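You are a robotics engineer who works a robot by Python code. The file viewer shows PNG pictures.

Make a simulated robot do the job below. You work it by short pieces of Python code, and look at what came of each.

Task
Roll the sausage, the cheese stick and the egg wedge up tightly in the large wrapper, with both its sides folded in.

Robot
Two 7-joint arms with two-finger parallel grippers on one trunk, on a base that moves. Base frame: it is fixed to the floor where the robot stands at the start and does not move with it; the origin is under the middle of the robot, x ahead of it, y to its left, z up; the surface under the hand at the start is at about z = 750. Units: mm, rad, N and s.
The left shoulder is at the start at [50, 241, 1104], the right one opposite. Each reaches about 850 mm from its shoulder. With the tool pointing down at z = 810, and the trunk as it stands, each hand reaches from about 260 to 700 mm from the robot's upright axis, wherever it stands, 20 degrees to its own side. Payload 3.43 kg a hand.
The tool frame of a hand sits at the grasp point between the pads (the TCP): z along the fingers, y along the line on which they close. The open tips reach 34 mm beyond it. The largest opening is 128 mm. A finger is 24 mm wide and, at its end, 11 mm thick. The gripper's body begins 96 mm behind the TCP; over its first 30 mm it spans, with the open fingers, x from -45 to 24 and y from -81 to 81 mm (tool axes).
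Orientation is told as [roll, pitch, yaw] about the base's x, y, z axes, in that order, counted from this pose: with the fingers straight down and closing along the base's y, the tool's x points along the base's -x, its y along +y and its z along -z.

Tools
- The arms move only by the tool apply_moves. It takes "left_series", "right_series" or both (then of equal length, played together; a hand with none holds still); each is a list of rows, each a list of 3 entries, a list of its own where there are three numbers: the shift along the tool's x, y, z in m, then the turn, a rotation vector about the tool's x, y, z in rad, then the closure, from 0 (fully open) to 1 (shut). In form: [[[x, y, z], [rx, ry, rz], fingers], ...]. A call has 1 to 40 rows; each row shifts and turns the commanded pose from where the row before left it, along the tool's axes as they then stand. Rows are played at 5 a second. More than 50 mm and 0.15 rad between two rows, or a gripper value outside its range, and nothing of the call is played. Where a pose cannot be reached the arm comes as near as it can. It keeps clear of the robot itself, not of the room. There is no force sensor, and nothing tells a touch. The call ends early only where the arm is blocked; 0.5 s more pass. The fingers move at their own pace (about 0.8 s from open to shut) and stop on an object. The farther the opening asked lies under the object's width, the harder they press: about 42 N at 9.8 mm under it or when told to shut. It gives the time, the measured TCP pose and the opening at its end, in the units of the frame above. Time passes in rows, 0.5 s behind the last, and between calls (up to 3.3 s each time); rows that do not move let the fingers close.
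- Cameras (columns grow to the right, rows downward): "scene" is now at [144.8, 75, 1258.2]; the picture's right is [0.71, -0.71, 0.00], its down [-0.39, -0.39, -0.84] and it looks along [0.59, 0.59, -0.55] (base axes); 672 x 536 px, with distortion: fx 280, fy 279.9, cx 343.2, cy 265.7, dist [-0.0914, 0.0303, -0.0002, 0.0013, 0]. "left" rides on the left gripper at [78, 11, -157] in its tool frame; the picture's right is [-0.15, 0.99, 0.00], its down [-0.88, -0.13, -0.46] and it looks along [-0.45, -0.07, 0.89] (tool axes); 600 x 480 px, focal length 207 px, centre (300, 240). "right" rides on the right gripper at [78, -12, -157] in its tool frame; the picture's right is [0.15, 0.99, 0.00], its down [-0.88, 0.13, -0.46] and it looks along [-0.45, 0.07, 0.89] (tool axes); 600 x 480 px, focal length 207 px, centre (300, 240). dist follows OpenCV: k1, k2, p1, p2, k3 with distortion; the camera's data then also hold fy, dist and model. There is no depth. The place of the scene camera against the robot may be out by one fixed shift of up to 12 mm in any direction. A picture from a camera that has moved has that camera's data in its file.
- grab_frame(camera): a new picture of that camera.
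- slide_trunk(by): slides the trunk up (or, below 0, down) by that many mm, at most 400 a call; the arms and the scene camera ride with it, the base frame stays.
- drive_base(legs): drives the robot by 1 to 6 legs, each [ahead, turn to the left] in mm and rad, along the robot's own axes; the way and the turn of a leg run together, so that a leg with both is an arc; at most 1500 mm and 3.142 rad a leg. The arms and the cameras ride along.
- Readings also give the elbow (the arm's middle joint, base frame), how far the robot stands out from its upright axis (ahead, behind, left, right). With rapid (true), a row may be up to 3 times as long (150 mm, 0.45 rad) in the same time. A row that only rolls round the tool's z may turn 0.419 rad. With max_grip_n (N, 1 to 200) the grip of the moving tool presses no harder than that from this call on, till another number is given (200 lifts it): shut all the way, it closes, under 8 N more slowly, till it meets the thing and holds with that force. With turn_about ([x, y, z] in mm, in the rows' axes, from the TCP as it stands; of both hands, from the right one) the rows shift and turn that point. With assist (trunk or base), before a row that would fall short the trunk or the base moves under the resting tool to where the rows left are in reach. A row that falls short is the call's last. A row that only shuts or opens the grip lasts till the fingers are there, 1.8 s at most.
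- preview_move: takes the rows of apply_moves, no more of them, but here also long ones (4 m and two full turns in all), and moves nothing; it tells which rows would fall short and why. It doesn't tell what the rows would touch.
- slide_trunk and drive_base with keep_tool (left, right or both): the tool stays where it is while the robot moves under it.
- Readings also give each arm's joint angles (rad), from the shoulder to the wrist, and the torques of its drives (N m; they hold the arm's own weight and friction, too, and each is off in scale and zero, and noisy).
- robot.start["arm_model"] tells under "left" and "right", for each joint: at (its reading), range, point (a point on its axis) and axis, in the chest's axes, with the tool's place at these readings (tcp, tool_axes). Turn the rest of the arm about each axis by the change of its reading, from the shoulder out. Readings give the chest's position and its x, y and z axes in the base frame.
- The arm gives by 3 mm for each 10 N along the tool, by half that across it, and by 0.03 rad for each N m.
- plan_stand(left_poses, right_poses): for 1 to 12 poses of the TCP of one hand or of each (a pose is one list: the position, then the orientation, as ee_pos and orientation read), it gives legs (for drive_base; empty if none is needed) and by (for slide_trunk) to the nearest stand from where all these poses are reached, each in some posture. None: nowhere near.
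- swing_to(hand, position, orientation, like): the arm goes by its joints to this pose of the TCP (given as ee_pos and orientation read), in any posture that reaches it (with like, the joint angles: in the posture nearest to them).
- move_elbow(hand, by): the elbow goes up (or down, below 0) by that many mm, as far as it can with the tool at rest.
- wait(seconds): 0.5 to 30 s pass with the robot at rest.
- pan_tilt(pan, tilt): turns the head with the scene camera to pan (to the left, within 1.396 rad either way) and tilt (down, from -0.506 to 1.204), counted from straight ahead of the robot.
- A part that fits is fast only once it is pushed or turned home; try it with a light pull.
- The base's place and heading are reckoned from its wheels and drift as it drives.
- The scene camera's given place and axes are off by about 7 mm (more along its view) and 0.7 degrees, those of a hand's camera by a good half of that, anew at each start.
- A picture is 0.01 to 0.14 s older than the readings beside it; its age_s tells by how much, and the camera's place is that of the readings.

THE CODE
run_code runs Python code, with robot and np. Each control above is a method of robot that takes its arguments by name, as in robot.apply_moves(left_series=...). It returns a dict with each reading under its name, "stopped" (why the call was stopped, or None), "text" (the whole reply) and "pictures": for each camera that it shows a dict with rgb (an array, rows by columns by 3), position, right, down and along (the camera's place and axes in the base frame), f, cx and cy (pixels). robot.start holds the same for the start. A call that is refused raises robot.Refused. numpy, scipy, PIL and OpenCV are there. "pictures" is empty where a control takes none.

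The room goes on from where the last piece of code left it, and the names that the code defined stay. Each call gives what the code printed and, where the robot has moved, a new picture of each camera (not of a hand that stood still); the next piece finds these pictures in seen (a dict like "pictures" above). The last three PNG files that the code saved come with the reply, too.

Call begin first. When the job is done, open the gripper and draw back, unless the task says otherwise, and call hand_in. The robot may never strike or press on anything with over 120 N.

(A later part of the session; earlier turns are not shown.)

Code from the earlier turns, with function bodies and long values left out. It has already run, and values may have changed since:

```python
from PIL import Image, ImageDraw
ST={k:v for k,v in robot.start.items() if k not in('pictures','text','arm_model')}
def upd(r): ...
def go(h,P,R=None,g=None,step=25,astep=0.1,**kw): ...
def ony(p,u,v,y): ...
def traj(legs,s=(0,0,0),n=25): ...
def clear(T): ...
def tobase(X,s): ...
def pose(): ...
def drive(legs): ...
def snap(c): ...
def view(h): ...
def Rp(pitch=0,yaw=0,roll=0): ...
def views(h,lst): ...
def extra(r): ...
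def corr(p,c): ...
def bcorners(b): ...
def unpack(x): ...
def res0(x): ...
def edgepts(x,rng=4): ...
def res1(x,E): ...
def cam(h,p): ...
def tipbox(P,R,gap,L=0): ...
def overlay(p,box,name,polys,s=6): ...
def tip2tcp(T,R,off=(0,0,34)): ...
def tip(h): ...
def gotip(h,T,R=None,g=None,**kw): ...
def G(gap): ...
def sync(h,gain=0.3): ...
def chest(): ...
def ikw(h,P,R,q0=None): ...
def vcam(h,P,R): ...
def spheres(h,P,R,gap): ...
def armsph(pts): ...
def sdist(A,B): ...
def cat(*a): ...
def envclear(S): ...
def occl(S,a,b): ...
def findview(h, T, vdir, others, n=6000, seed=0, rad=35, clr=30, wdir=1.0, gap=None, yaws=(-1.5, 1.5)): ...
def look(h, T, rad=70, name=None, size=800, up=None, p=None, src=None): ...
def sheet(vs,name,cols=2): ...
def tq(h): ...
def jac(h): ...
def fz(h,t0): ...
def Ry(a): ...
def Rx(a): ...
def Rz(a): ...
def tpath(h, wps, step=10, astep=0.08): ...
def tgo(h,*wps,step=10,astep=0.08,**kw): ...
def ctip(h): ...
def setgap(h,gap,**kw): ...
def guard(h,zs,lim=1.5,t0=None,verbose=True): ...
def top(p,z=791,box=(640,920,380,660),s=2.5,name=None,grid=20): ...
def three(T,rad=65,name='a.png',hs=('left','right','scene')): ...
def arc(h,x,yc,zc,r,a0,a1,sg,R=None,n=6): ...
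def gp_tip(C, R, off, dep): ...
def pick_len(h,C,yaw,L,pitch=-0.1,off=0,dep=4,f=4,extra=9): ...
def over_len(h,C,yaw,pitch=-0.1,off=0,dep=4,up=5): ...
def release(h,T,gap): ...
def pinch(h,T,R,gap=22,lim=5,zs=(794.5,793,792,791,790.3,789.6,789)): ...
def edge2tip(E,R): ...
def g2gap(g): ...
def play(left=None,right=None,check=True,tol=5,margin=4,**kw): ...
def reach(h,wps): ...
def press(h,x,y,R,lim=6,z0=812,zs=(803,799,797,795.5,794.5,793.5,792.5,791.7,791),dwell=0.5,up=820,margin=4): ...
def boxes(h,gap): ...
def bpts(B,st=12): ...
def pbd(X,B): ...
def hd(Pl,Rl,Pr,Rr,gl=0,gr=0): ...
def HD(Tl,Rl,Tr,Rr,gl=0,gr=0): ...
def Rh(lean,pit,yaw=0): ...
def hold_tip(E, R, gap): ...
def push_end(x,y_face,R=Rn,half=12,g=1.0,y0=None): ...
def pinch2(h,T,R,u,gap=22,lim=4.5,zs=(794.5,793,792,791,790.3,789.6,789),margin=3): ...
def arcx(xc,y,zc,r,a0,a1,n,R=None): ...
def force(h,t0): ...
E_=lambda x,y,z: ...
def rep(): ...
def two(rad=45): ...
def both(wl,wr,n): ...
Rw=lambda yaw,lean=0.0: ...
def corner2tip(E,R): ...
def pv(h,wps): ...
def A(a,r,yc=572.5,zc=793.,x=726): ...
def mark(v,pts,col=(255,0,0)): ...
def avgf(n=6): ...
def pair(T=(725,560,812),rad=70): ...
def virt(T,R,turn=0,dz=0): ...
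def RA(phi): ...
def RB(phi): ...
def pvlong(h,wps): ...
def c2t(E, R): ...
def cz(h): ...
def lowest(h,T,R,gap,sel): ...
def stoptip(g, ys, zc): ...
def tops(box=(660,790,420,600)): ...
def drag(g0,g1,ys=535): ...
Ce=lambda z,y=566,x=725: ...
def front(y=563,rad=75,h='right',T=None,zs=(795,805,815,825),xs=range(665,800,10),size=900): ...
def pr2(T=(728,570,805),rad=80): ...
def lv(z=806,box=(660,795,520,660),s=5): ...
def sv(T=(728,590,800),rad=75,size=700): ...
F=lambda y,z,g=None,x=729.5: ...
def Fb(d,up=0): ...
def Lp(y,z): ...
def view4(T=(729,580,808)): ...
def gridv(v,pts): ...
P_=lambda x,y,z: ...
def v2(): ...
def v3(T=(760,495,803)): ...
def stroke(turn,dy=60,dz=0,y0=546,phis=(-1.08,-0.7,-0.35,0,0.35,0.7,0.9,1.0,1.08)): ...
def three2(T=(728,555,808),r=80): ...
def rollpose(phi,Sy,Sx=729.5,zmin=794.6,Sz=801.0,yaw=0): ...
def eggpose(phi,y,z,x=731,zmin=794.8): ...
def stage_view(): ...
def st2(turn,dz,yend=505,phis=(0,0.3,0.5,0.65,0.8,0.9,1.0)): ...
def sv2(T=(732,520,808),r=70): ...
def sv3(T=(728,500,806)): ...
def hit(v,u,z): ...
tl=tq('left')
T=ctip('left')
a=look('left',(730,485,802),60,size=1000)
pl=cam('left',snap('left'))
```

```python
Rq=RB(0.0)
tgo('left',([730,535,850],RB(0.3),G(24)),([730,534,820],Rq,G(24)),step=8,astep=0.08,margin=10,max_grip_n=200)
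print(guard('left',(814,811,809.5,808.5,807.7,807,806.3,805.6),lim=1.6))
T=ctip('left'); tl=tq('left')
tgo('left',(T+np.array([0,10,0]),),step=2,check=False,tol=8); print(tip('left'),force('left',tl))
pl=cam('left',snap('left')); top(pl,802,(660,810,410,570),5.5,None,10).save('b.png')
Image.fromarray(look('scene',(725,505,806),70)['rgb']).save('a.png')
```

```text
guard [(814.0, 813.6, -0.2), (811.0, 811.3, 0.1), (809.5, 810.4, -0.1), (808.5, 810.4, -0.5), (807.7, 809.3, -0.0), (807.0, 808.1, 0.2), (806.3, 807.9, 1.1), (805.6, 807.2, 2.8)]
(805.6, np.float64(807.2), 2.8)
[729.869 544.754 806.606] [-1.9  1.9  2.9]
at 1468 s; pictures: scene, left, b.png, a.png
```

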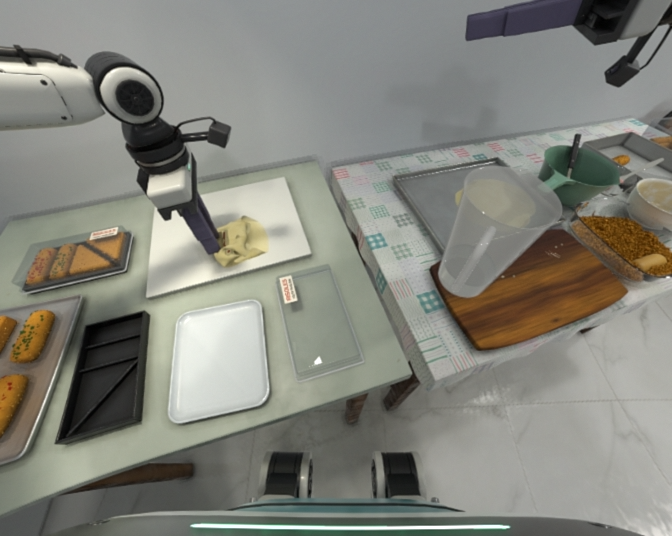

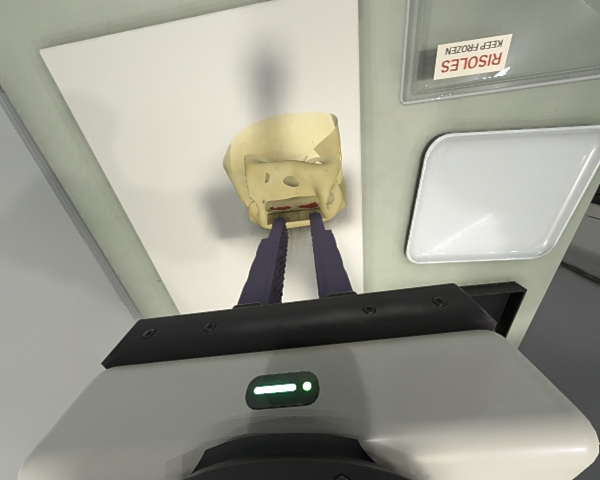

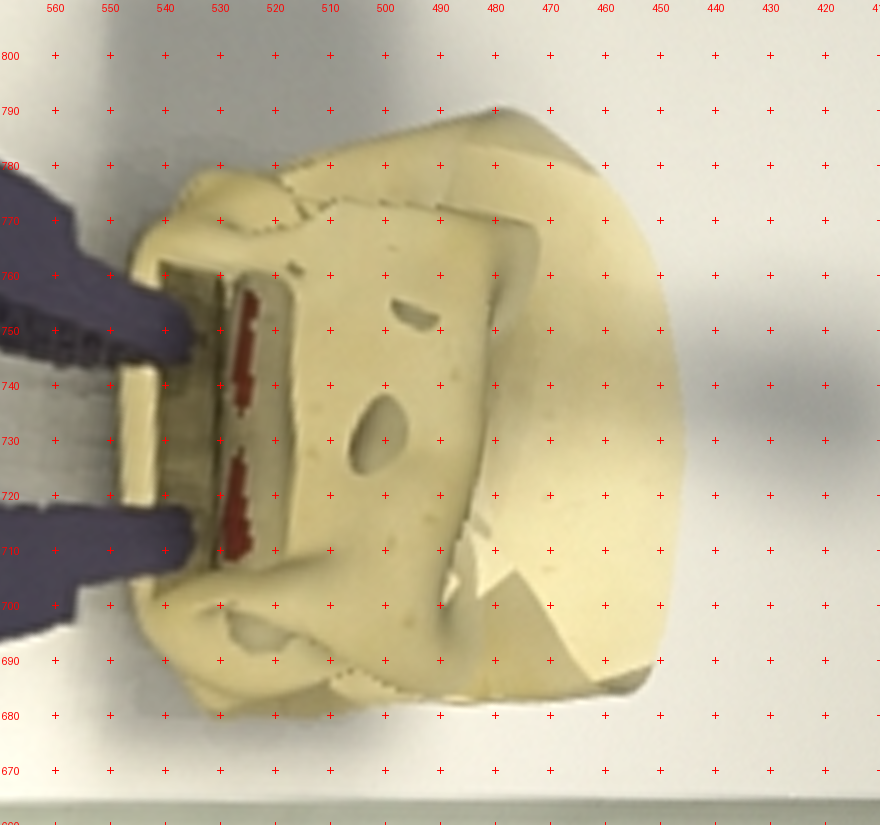

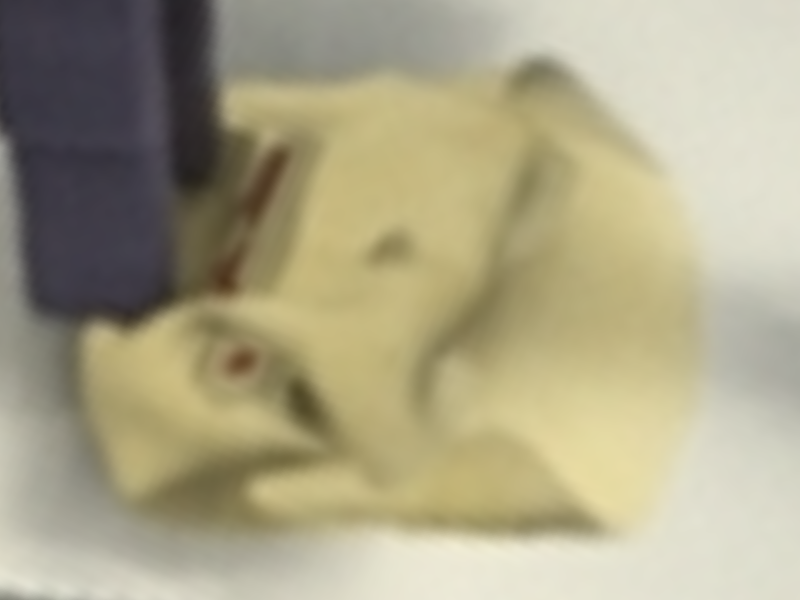

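```python
T=ctip('left')
tgo('left',(T+np.array([0,42,-0.2]),),step=3,check=False,tol=8); print(tip('left'),force('left',tl))
T=ctip('left'); tgo('left',(T+np.array([0,0,30]),),step=5,check=False,tol=8)
tgo('left',([730,600,850],RB(-0.2),G(24)),step=10)
pl=cam('left',snap('left')); print(pl['position']); top(pl,802,(660,810,460,620),5.5,None,10).save('b.png')
Image.fromarray(look('scene',(725,545,806),70)['rgb']).save('a.png')
```

```text
[729.669 586.454 807.306] [-1.8  1.6  1.5]
[ 716.947  561.37  1058.56 ]
at 1474 s; pictures: scene, left, b.png, a.png
```

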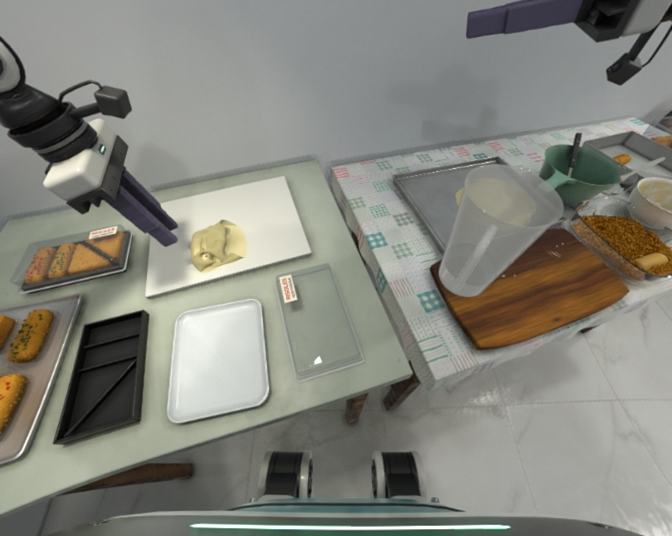

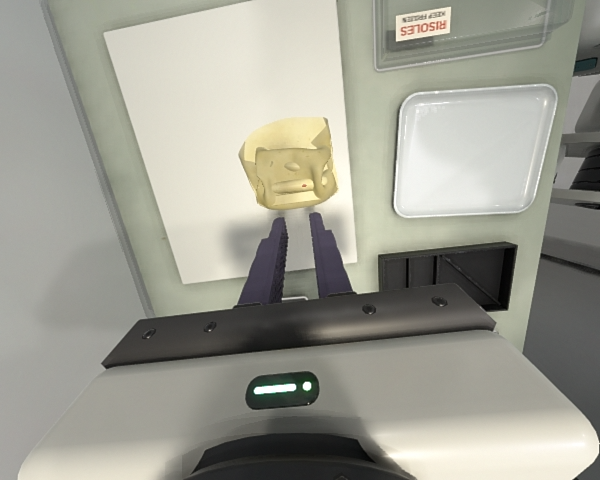

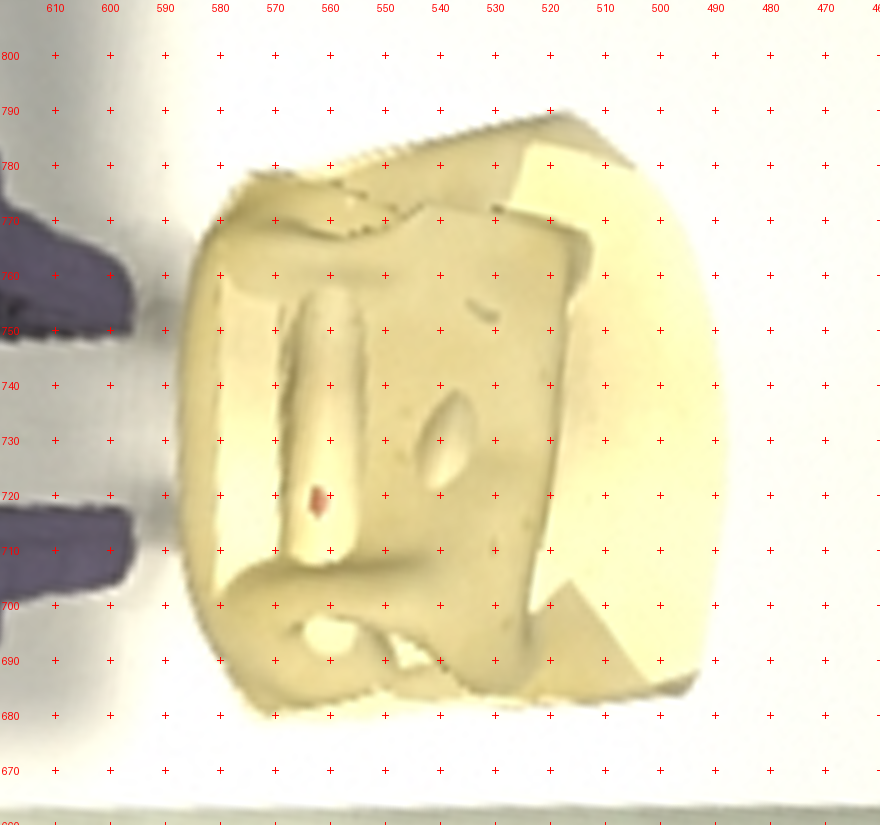

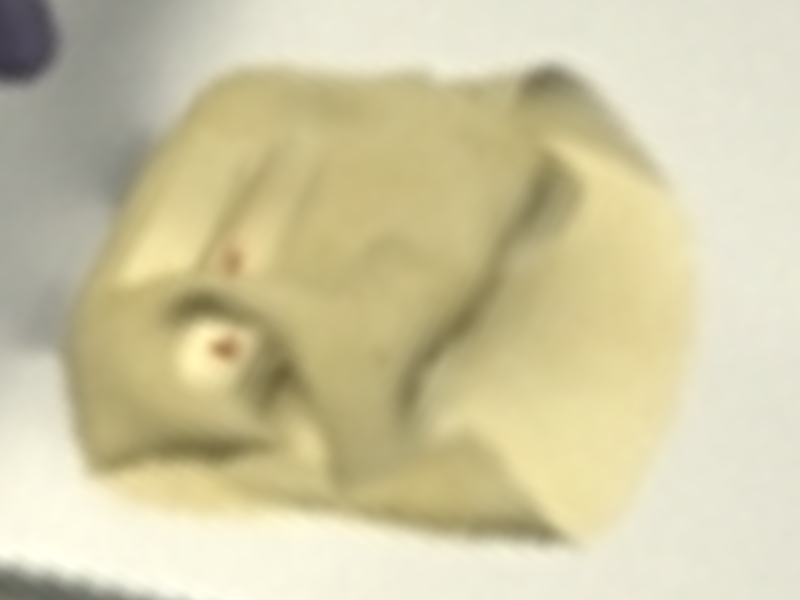

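```python
Rq=RB(-0.1)
tgo('left',([780,540,850],Rq,1.0),([806,512,830],Rq,1.0),([806,512,799],Rq,1.0),step=10,max_grip_n=8)
tgo('left',([790,511,798.5],),([780,510,799.5],),([772,509,802],),step=2.5)
ims=[look('left',(750,520,802),60,up=[0,-1,0]),look('scene',(745,520,802),60)]
tgo('left',([764,508,803],),([758,507,801],),step=2.5); print(tip('left'))
ims+=[look('left',(750,520,802),60,up=[0,-1,0]),look('scene',(745,520,802),60)]
sheet(ims,'a.png')
pl=cam('left',snap('left')); top(pl,798,(660,810,460,620),5.5,None,10).save('b.png')
```

```text
[756.179 508.035 802.998]
at 1483 s; pictures: scene, left, a.png, b.png
```

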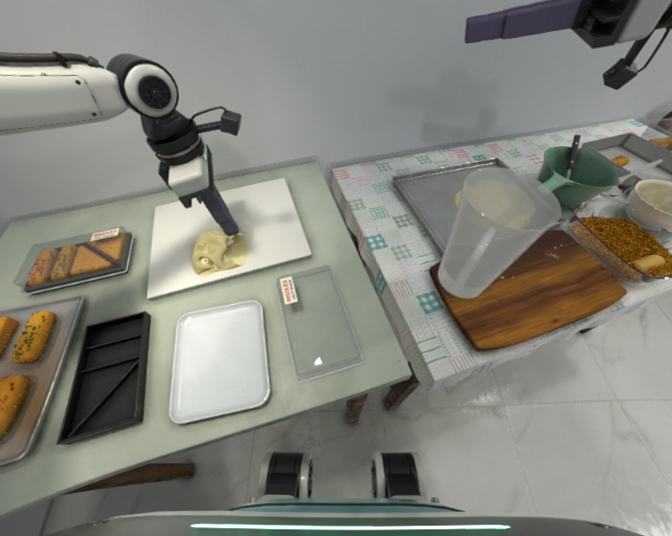

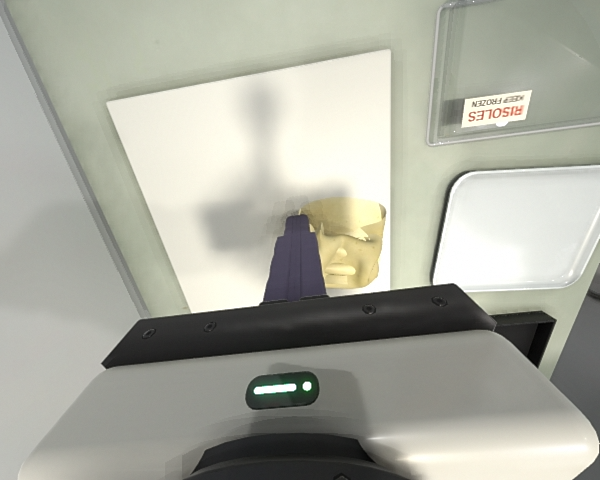

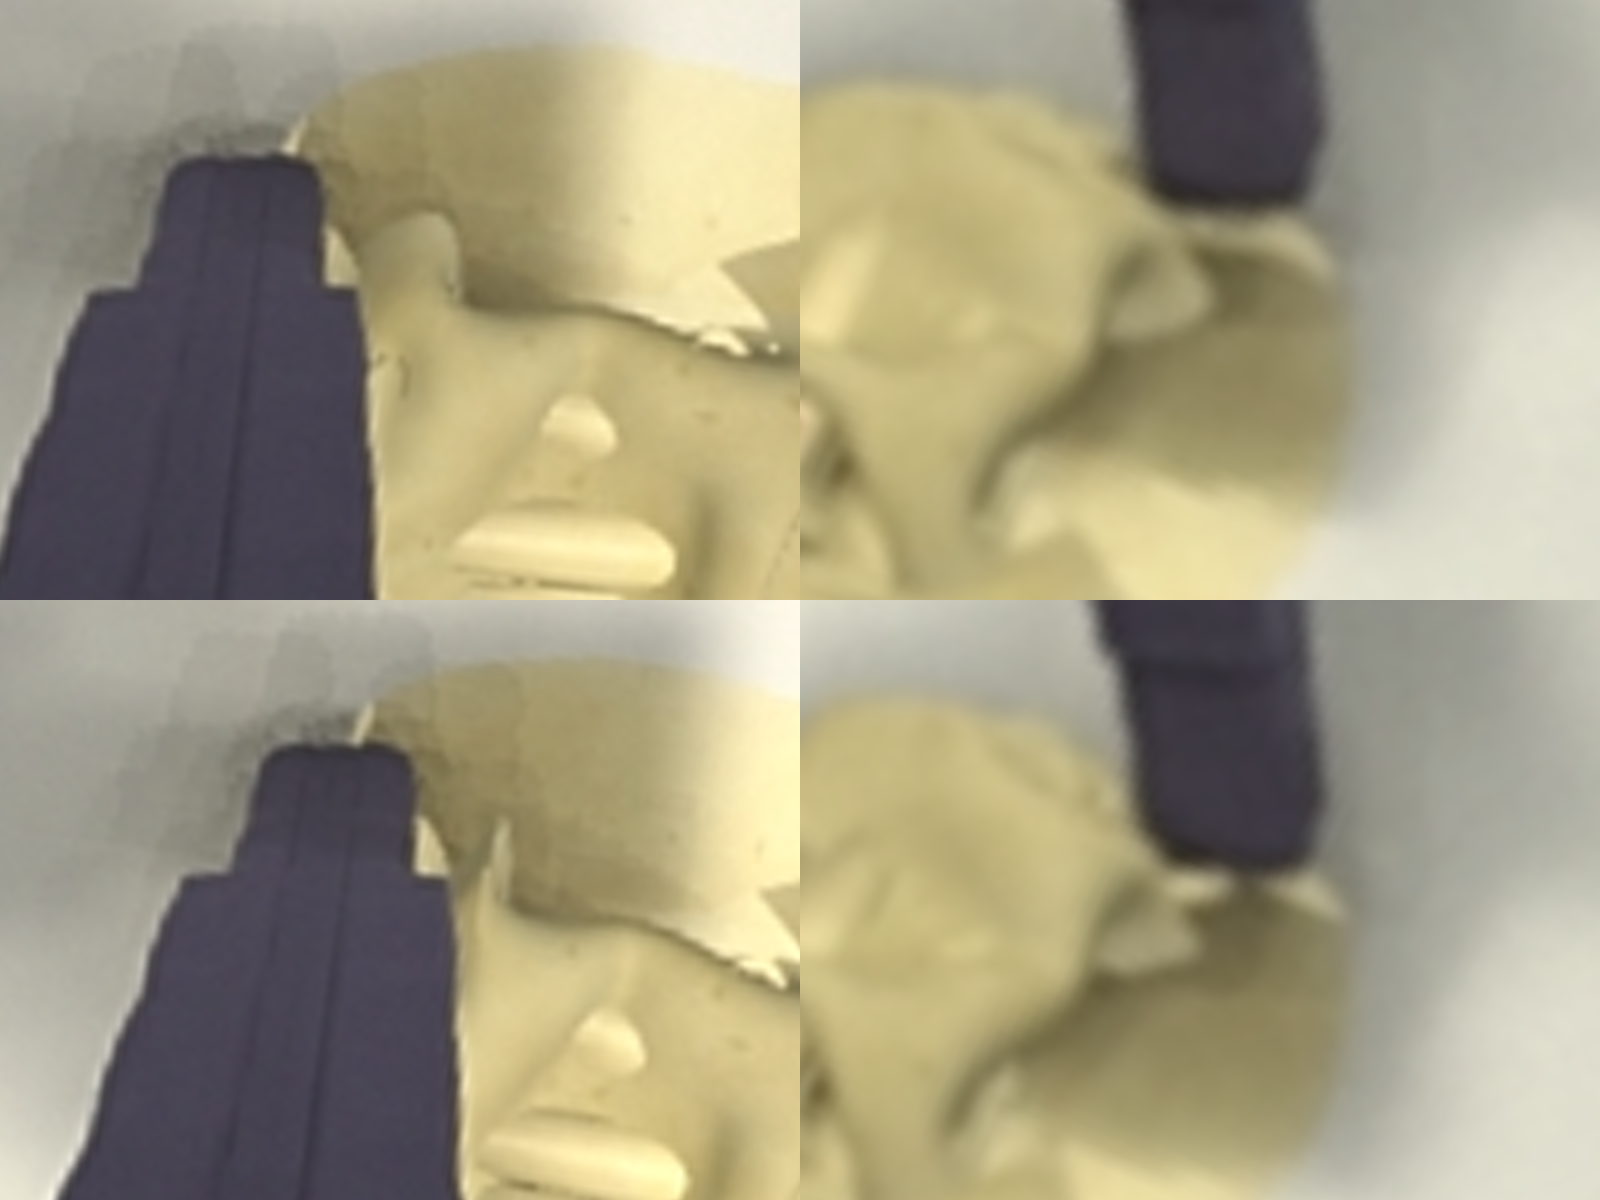

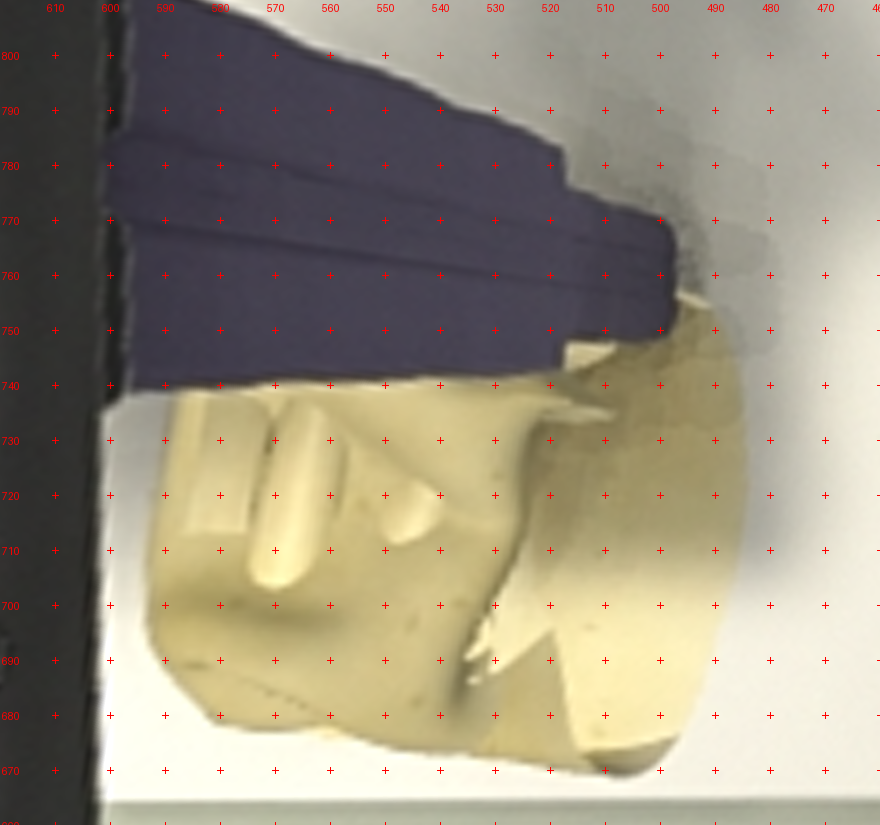

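```python
tgo('left',([757,507,801],RB(0.0)),step=2.5,astep=0.04)
print(guard('left',(798,796,794.5,793.5,792.5,791.5,790.5,789.5),lim=7))
upd(robot.wait(seconds=1.0))
T=ctip('left'); zm=tip('left')[2]; print(T,zm)
ims=[look('left',(735,530,802),70,up=[0,-1,0]),look('scene',(735,530,802),70)]
tgo('left',([T[0],T[1],zm-1.3],),step=2,check=False,tol=8)
tgo('left',([T[0]+13,T[1]+3,zm-1.3],),step=2,check=False,tol=8); print(tip('left'))
ims+=[look('left',(735,530,802),70,up=[0,-1,0]),look('scene',(735,530,802),70)]
sheet(ims,'a.png')
pl=cam('left',snap('left')); top(pl,798,(660,810,460,620),5.5,None,10).save('b.png')
```

```text
guard [(798.0, 799.1, 1.2), (796.0, 798.2, 1.7), (794.5, 796.3, 1.5), (793.5, 795.4, 1.5), (792.5, 794.9, 2.4), (791.5, 794.7, 4.8), (790.5, 794.7, 3.9), (789.5, 794.7, 6.1)]
(789.5, np.float64(794.7), 6.1)
[757.  507.  789.5] 794.6013939900154
[769.567 511.424 793.703]
at 1491 s; pictures: scene, left, a.png, b.png
```

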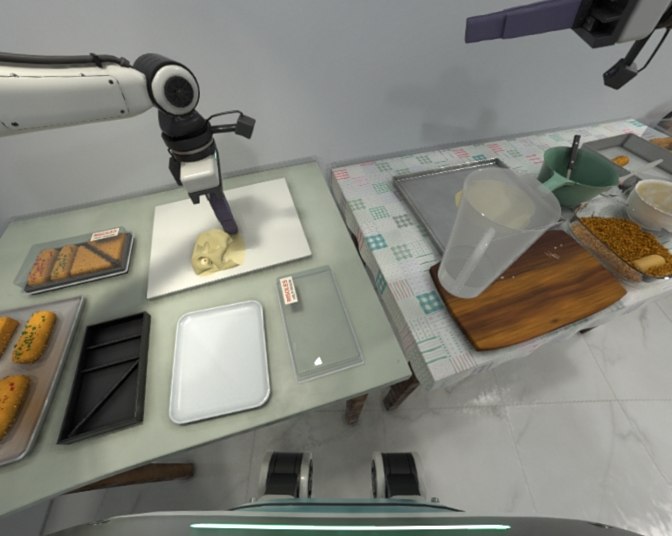

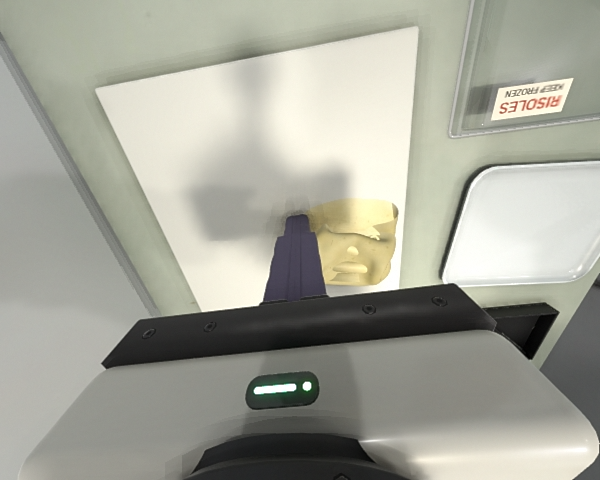

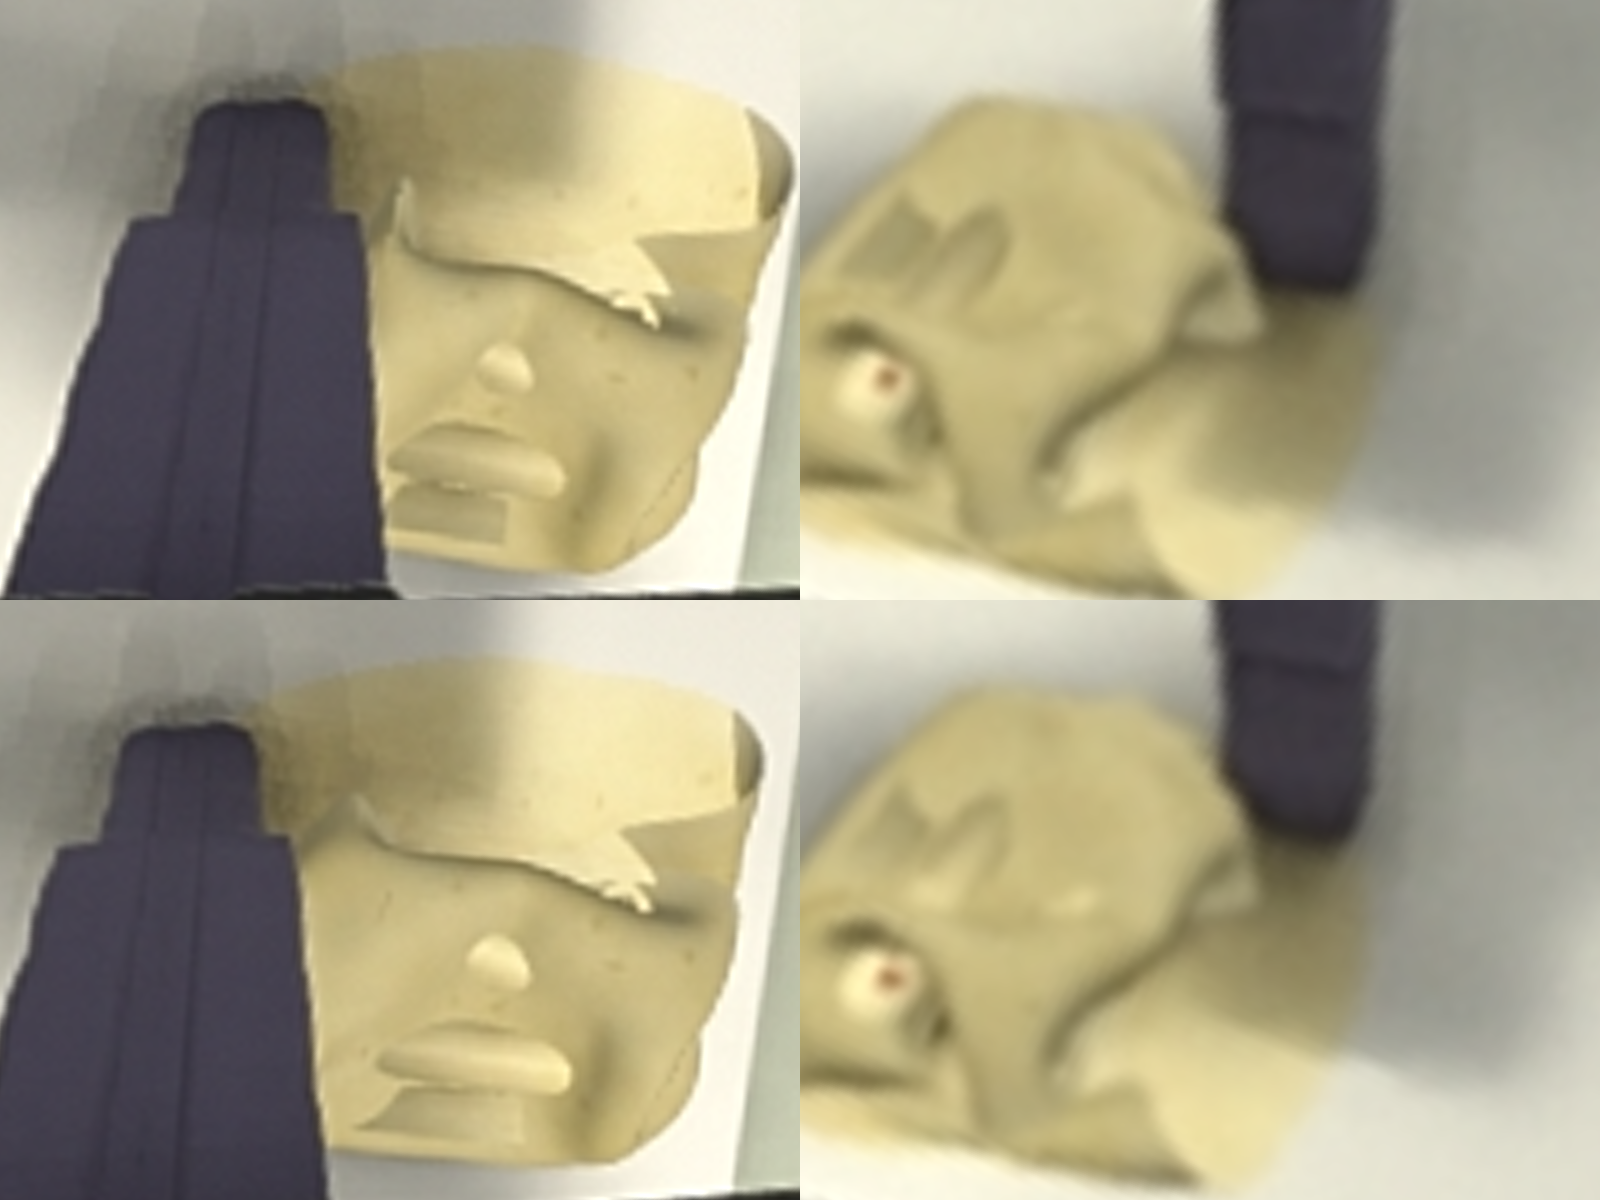

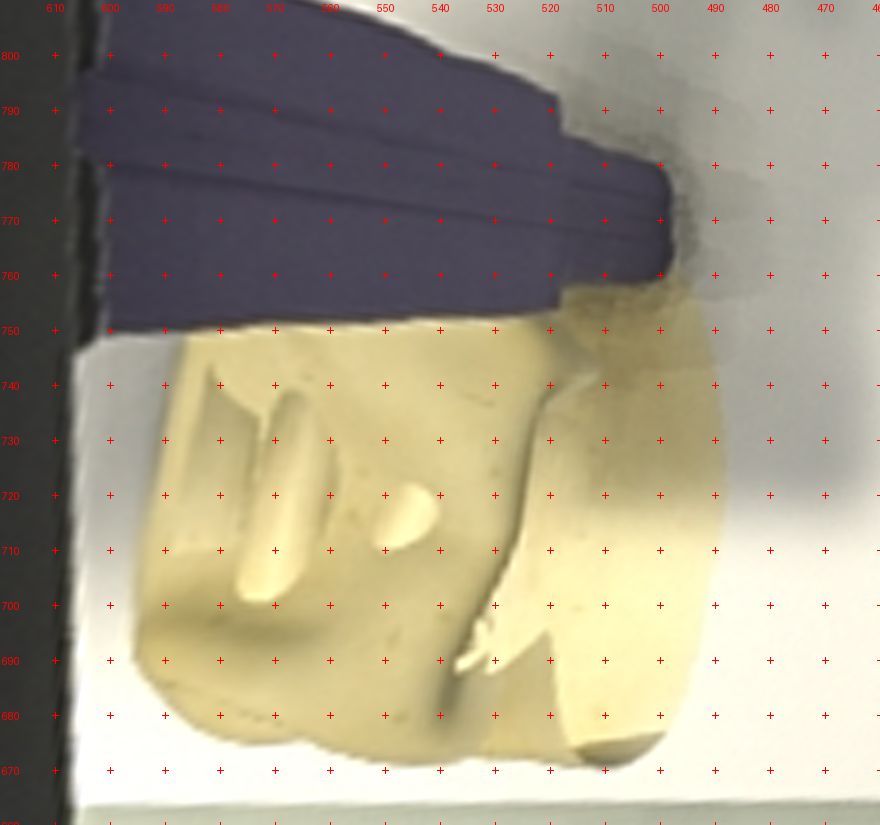

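```python
T=ctip('left'); tgo('left',(T+np.array([0,0,12]),),(T+np.array([0,0,45]),),step=4,check=False,tol=8)
def topview(y=600,box=(660,810,460,620),z=802,ph=-0.2,g=40,x=730):
    tgo('left',([x,y,852],RB(ph),G(g)),step=12,max_grip_n=200)
    pl=cam('left',snap('left')); print(pl['position']); top(pl,z,box,5.5,None,10).save('b.png')
    Image.fromarray(look('scene',(725,(box[2]+box[3])/2,806),70)['rgb']).save('a.png'); return pl
pl=topview(610)
```

```text
[ 716.132  573.907 1060.986]
at 1497 s; pictures: scene, left, b.png, a.png
```

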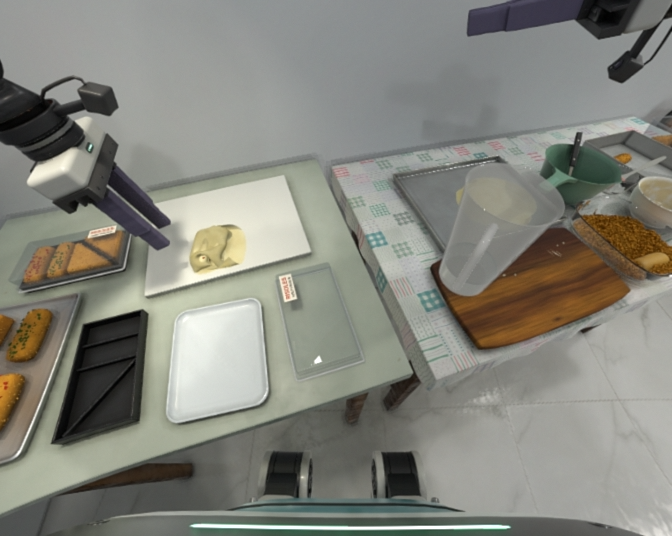

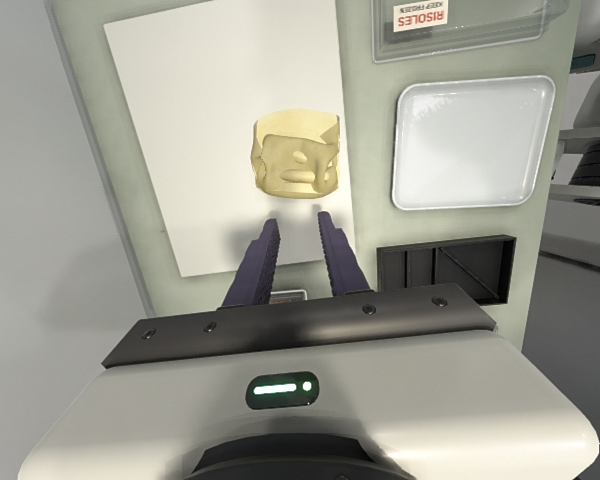

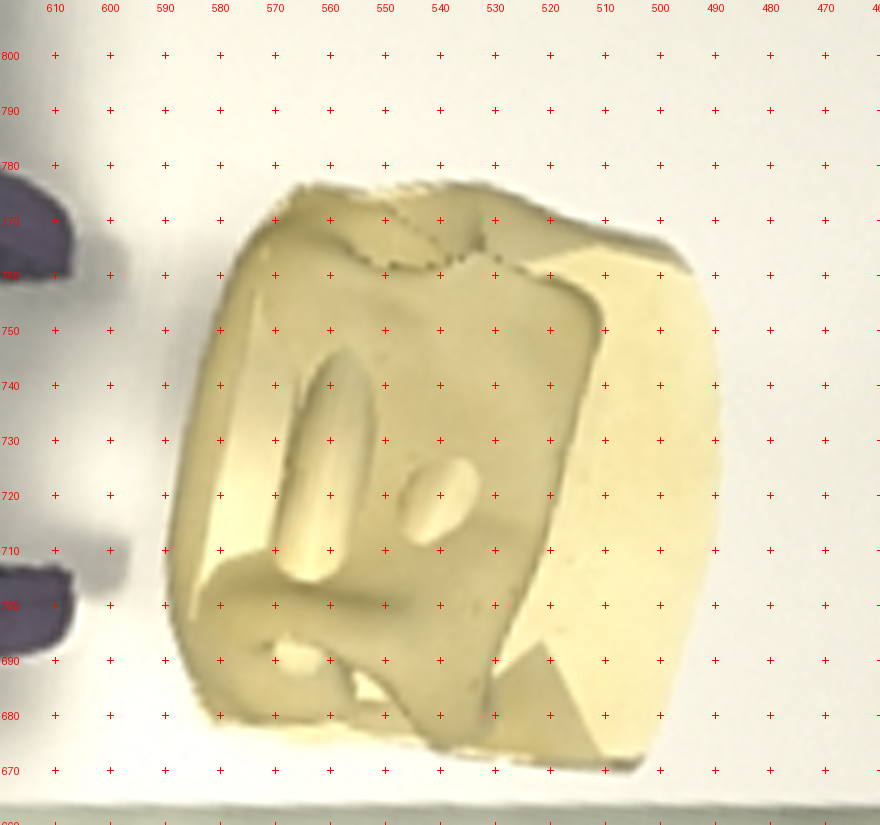

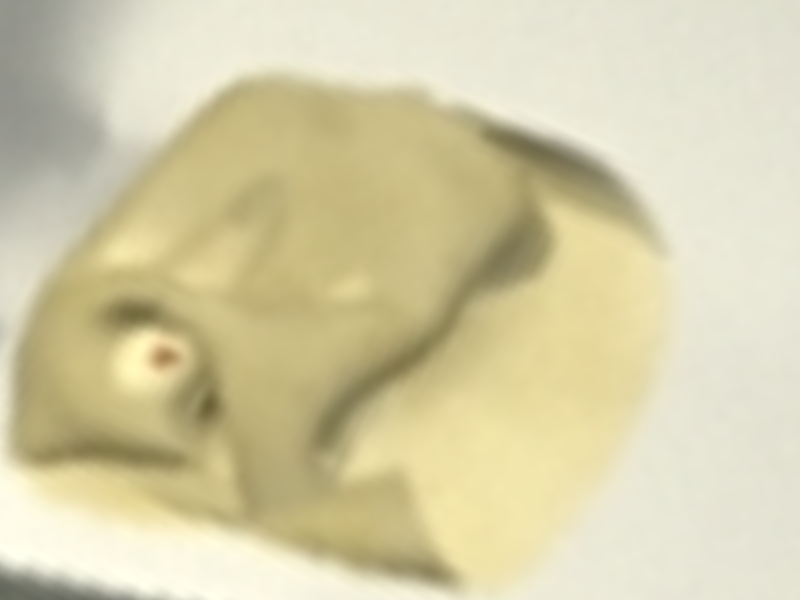

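```python
ya=-0.19; Rq=Rz(ya)@RB(0.0); ax=Rz(ya)@np.array([0,1.,0])
Cc=np.array([726.5,574.5+2.0,0])  # cheese centre
P0=Cc+6.5*ax
tgo('left',([P0[0],P0[1],835],Rq,G(28)),([P0[0],P0[1],818],Rq,G(28)),step=8,astep=0.08,max_grip_n=200)
print(guard('left',(812,809.5,808,807,806.3,805.6),lim=2.0))
T=ctip('left')
tgo('left',([732,T[1]+0.5,T[2]-0.2],RB(0.0)),step=1.0,astep=0.025,check=False,tol=8); print(tip('left'),ST['left_orientation'])
T=ctip('left'); tgo('left',(T+np.array([0,0,30]),),step=5,check=False,tol=8)
pl=topview(610)
```

```text
guard [(812.0, 812.8, -0.1), (809.5, 810.5, -0.3), (808.0, 809.3, 0.0), (807.0, 808.4, -0.0), (806.3, 806.7, 0.1), (805.6, 806.4, 1.0)]
(805.6, np.float64(806.4), 1.0)
[731.762 584.522 807.006] [0.007, 0.017, 1.57]
[ 717.232  572.207 1061.186]
at 1506 s; pictures: scene, b.png, a.png
```

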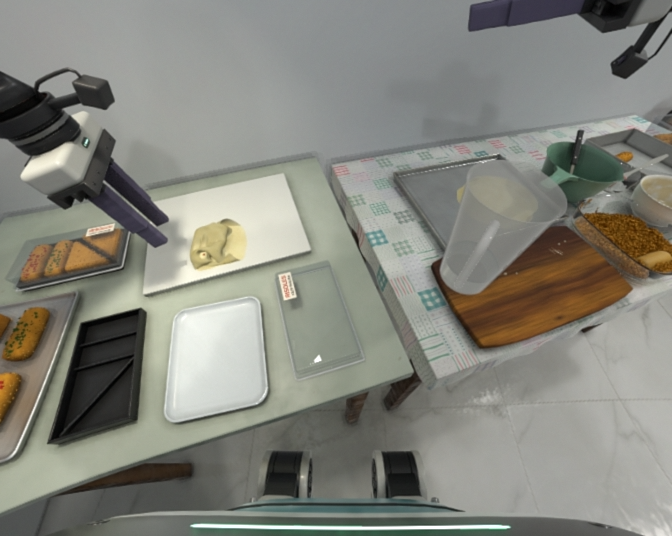

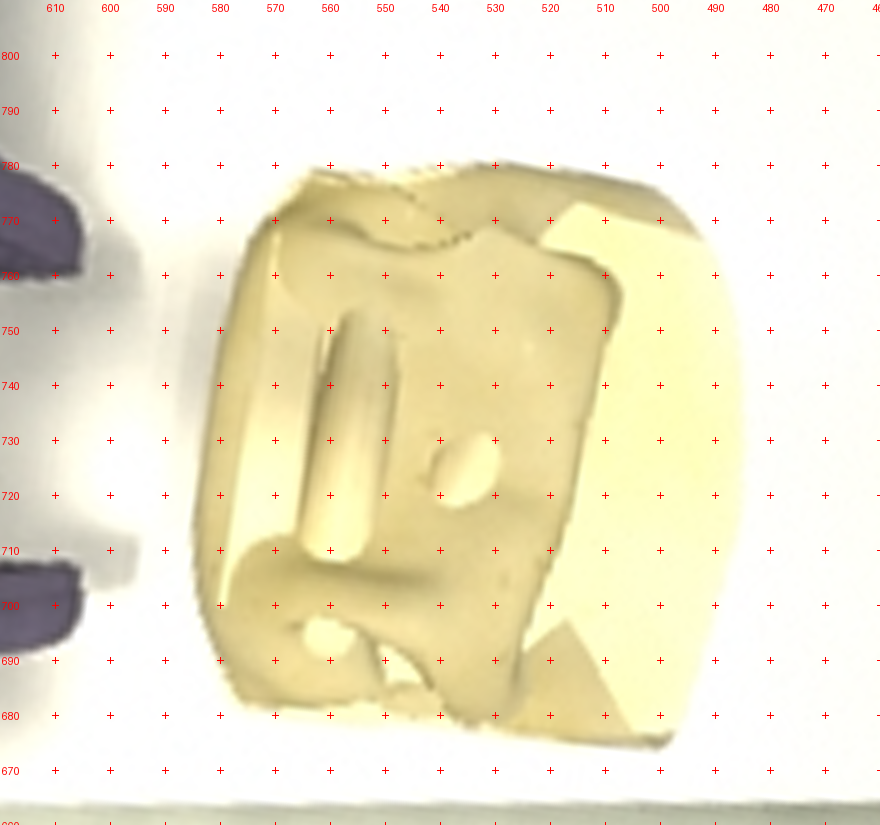

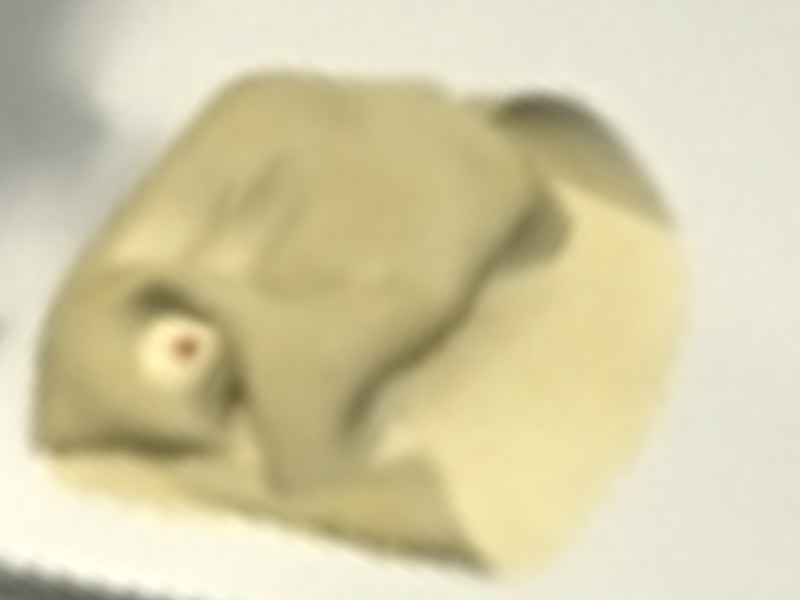

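```python
YA=-0.13; fw=Rz(YA)@np.array([0,-1.,0]); axl=Rz(YA)@np.array([1.,0,0])
S0=np.array([727.3,556.7,801.0]); PH0=-1.12; Rg=Rz(YA)@RB(PH0)
Cg=S0+2.0*fw; Cg[2]=795.3; Tg=c2t(Cg,Rg); print(Tg)
print(lowest('left',Tg,Rg,112,lambda X:(X[:,0]>730)&(X[:,1]>700)), lowest('left',Tg,Rg,112,lambda X:(X[:,1]>620)))
tgo('left',([729,590,855],Rz(YA)@RB(-0.7),G(112)),(Tg+np.array([0,8,22]),Rg,G(112)),step=10,astep=0.08,max_grip_n=200)
tgo('left',(Tg+np.array([0,1,5]),),step=4); print(cz('left')); tl=tq('left')
tgo('left',(Tg+np.array([0,0,-0.5]),),step=2,check=False); print(cz('left'),fz('left',tl),ST['left_orientation'],ST['left_elbow'])
sheet([look('left',(727,550,806),75,up=[0,-1,0]),look('scene',(725,550,806),75)],'a.png')
```

```text
[726.363 549.533 806.101]
[831.035 702.181 832.606] [679.122 620.177 820.933]
[727.139 557.677 802.769]
[726.063 554.874 796.769] 0.020607871985253816 [-0.003, 1.135, 1.433] [503.3, 919.0, 1024.1]
at 1511 s; pictures: scene, left, a.png
```

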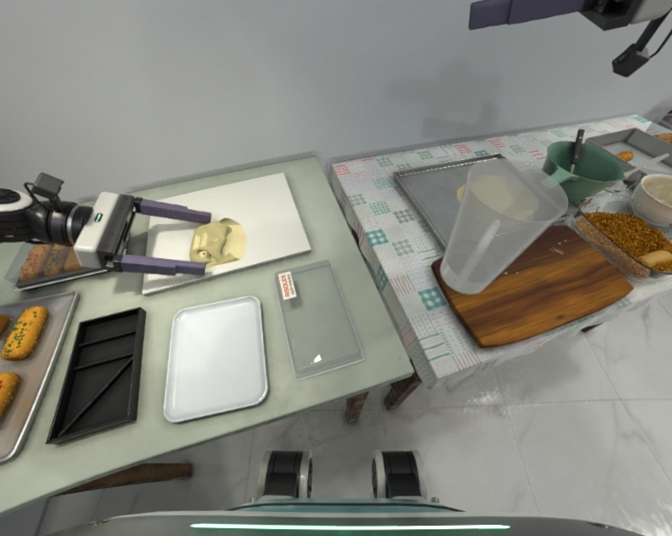

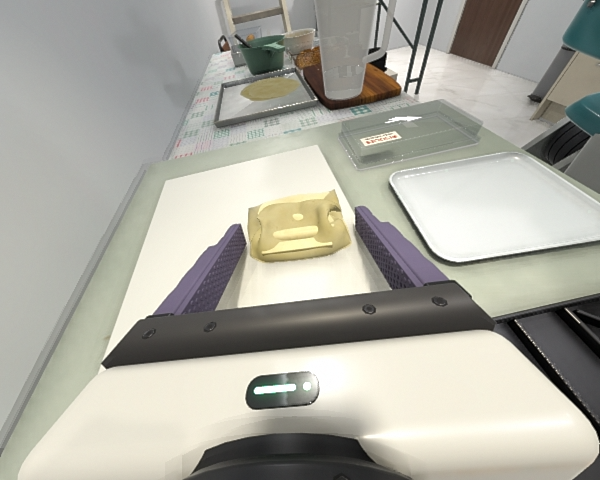

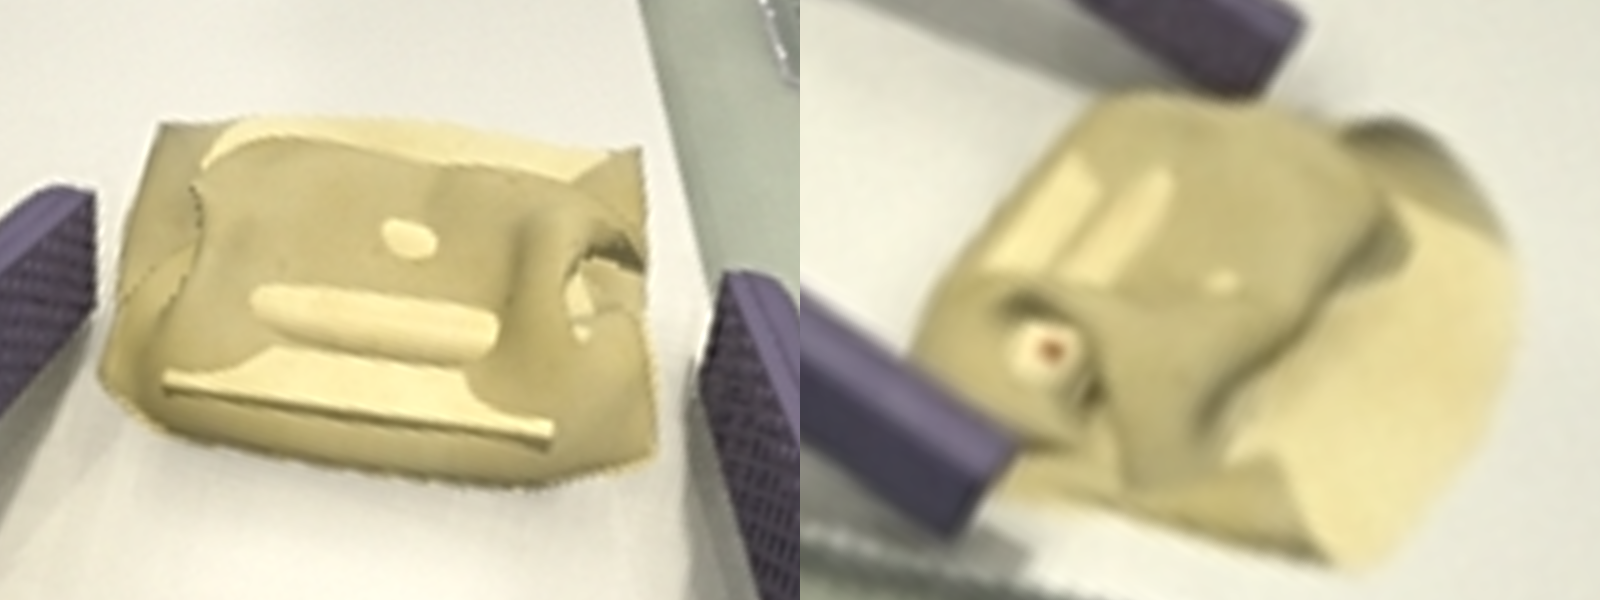

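```python
tgo('left',(Tg+np.array([2,0,-1.7]),),step=2,check=False); print(cz('left'))
ims=[]
for g in (100,90,82,66):
    go('left',None,None,G(g),check=False,max_grip_n=4); upd(robot.wait(seconds=0.5)); print(g,ST['left_finger_gap'],cz('left'))
    if g<85: ims+=[look('left',(727,545,806),75,up=[0,-1,0]),look('scene',(725,545,806),75)]
sheet(ims,'a.png')
```

```text
[728.584 555.996 793.743]
100 99.1 [728.684 555.996 793.943]
90 89.9 [728.684 555.996 793.943]
82 82.0 [728.844 555.937 793.995]
66 74.9 [728.979 555.909 794.018]
at 1522 s; pictures: scene, left, a.png
```

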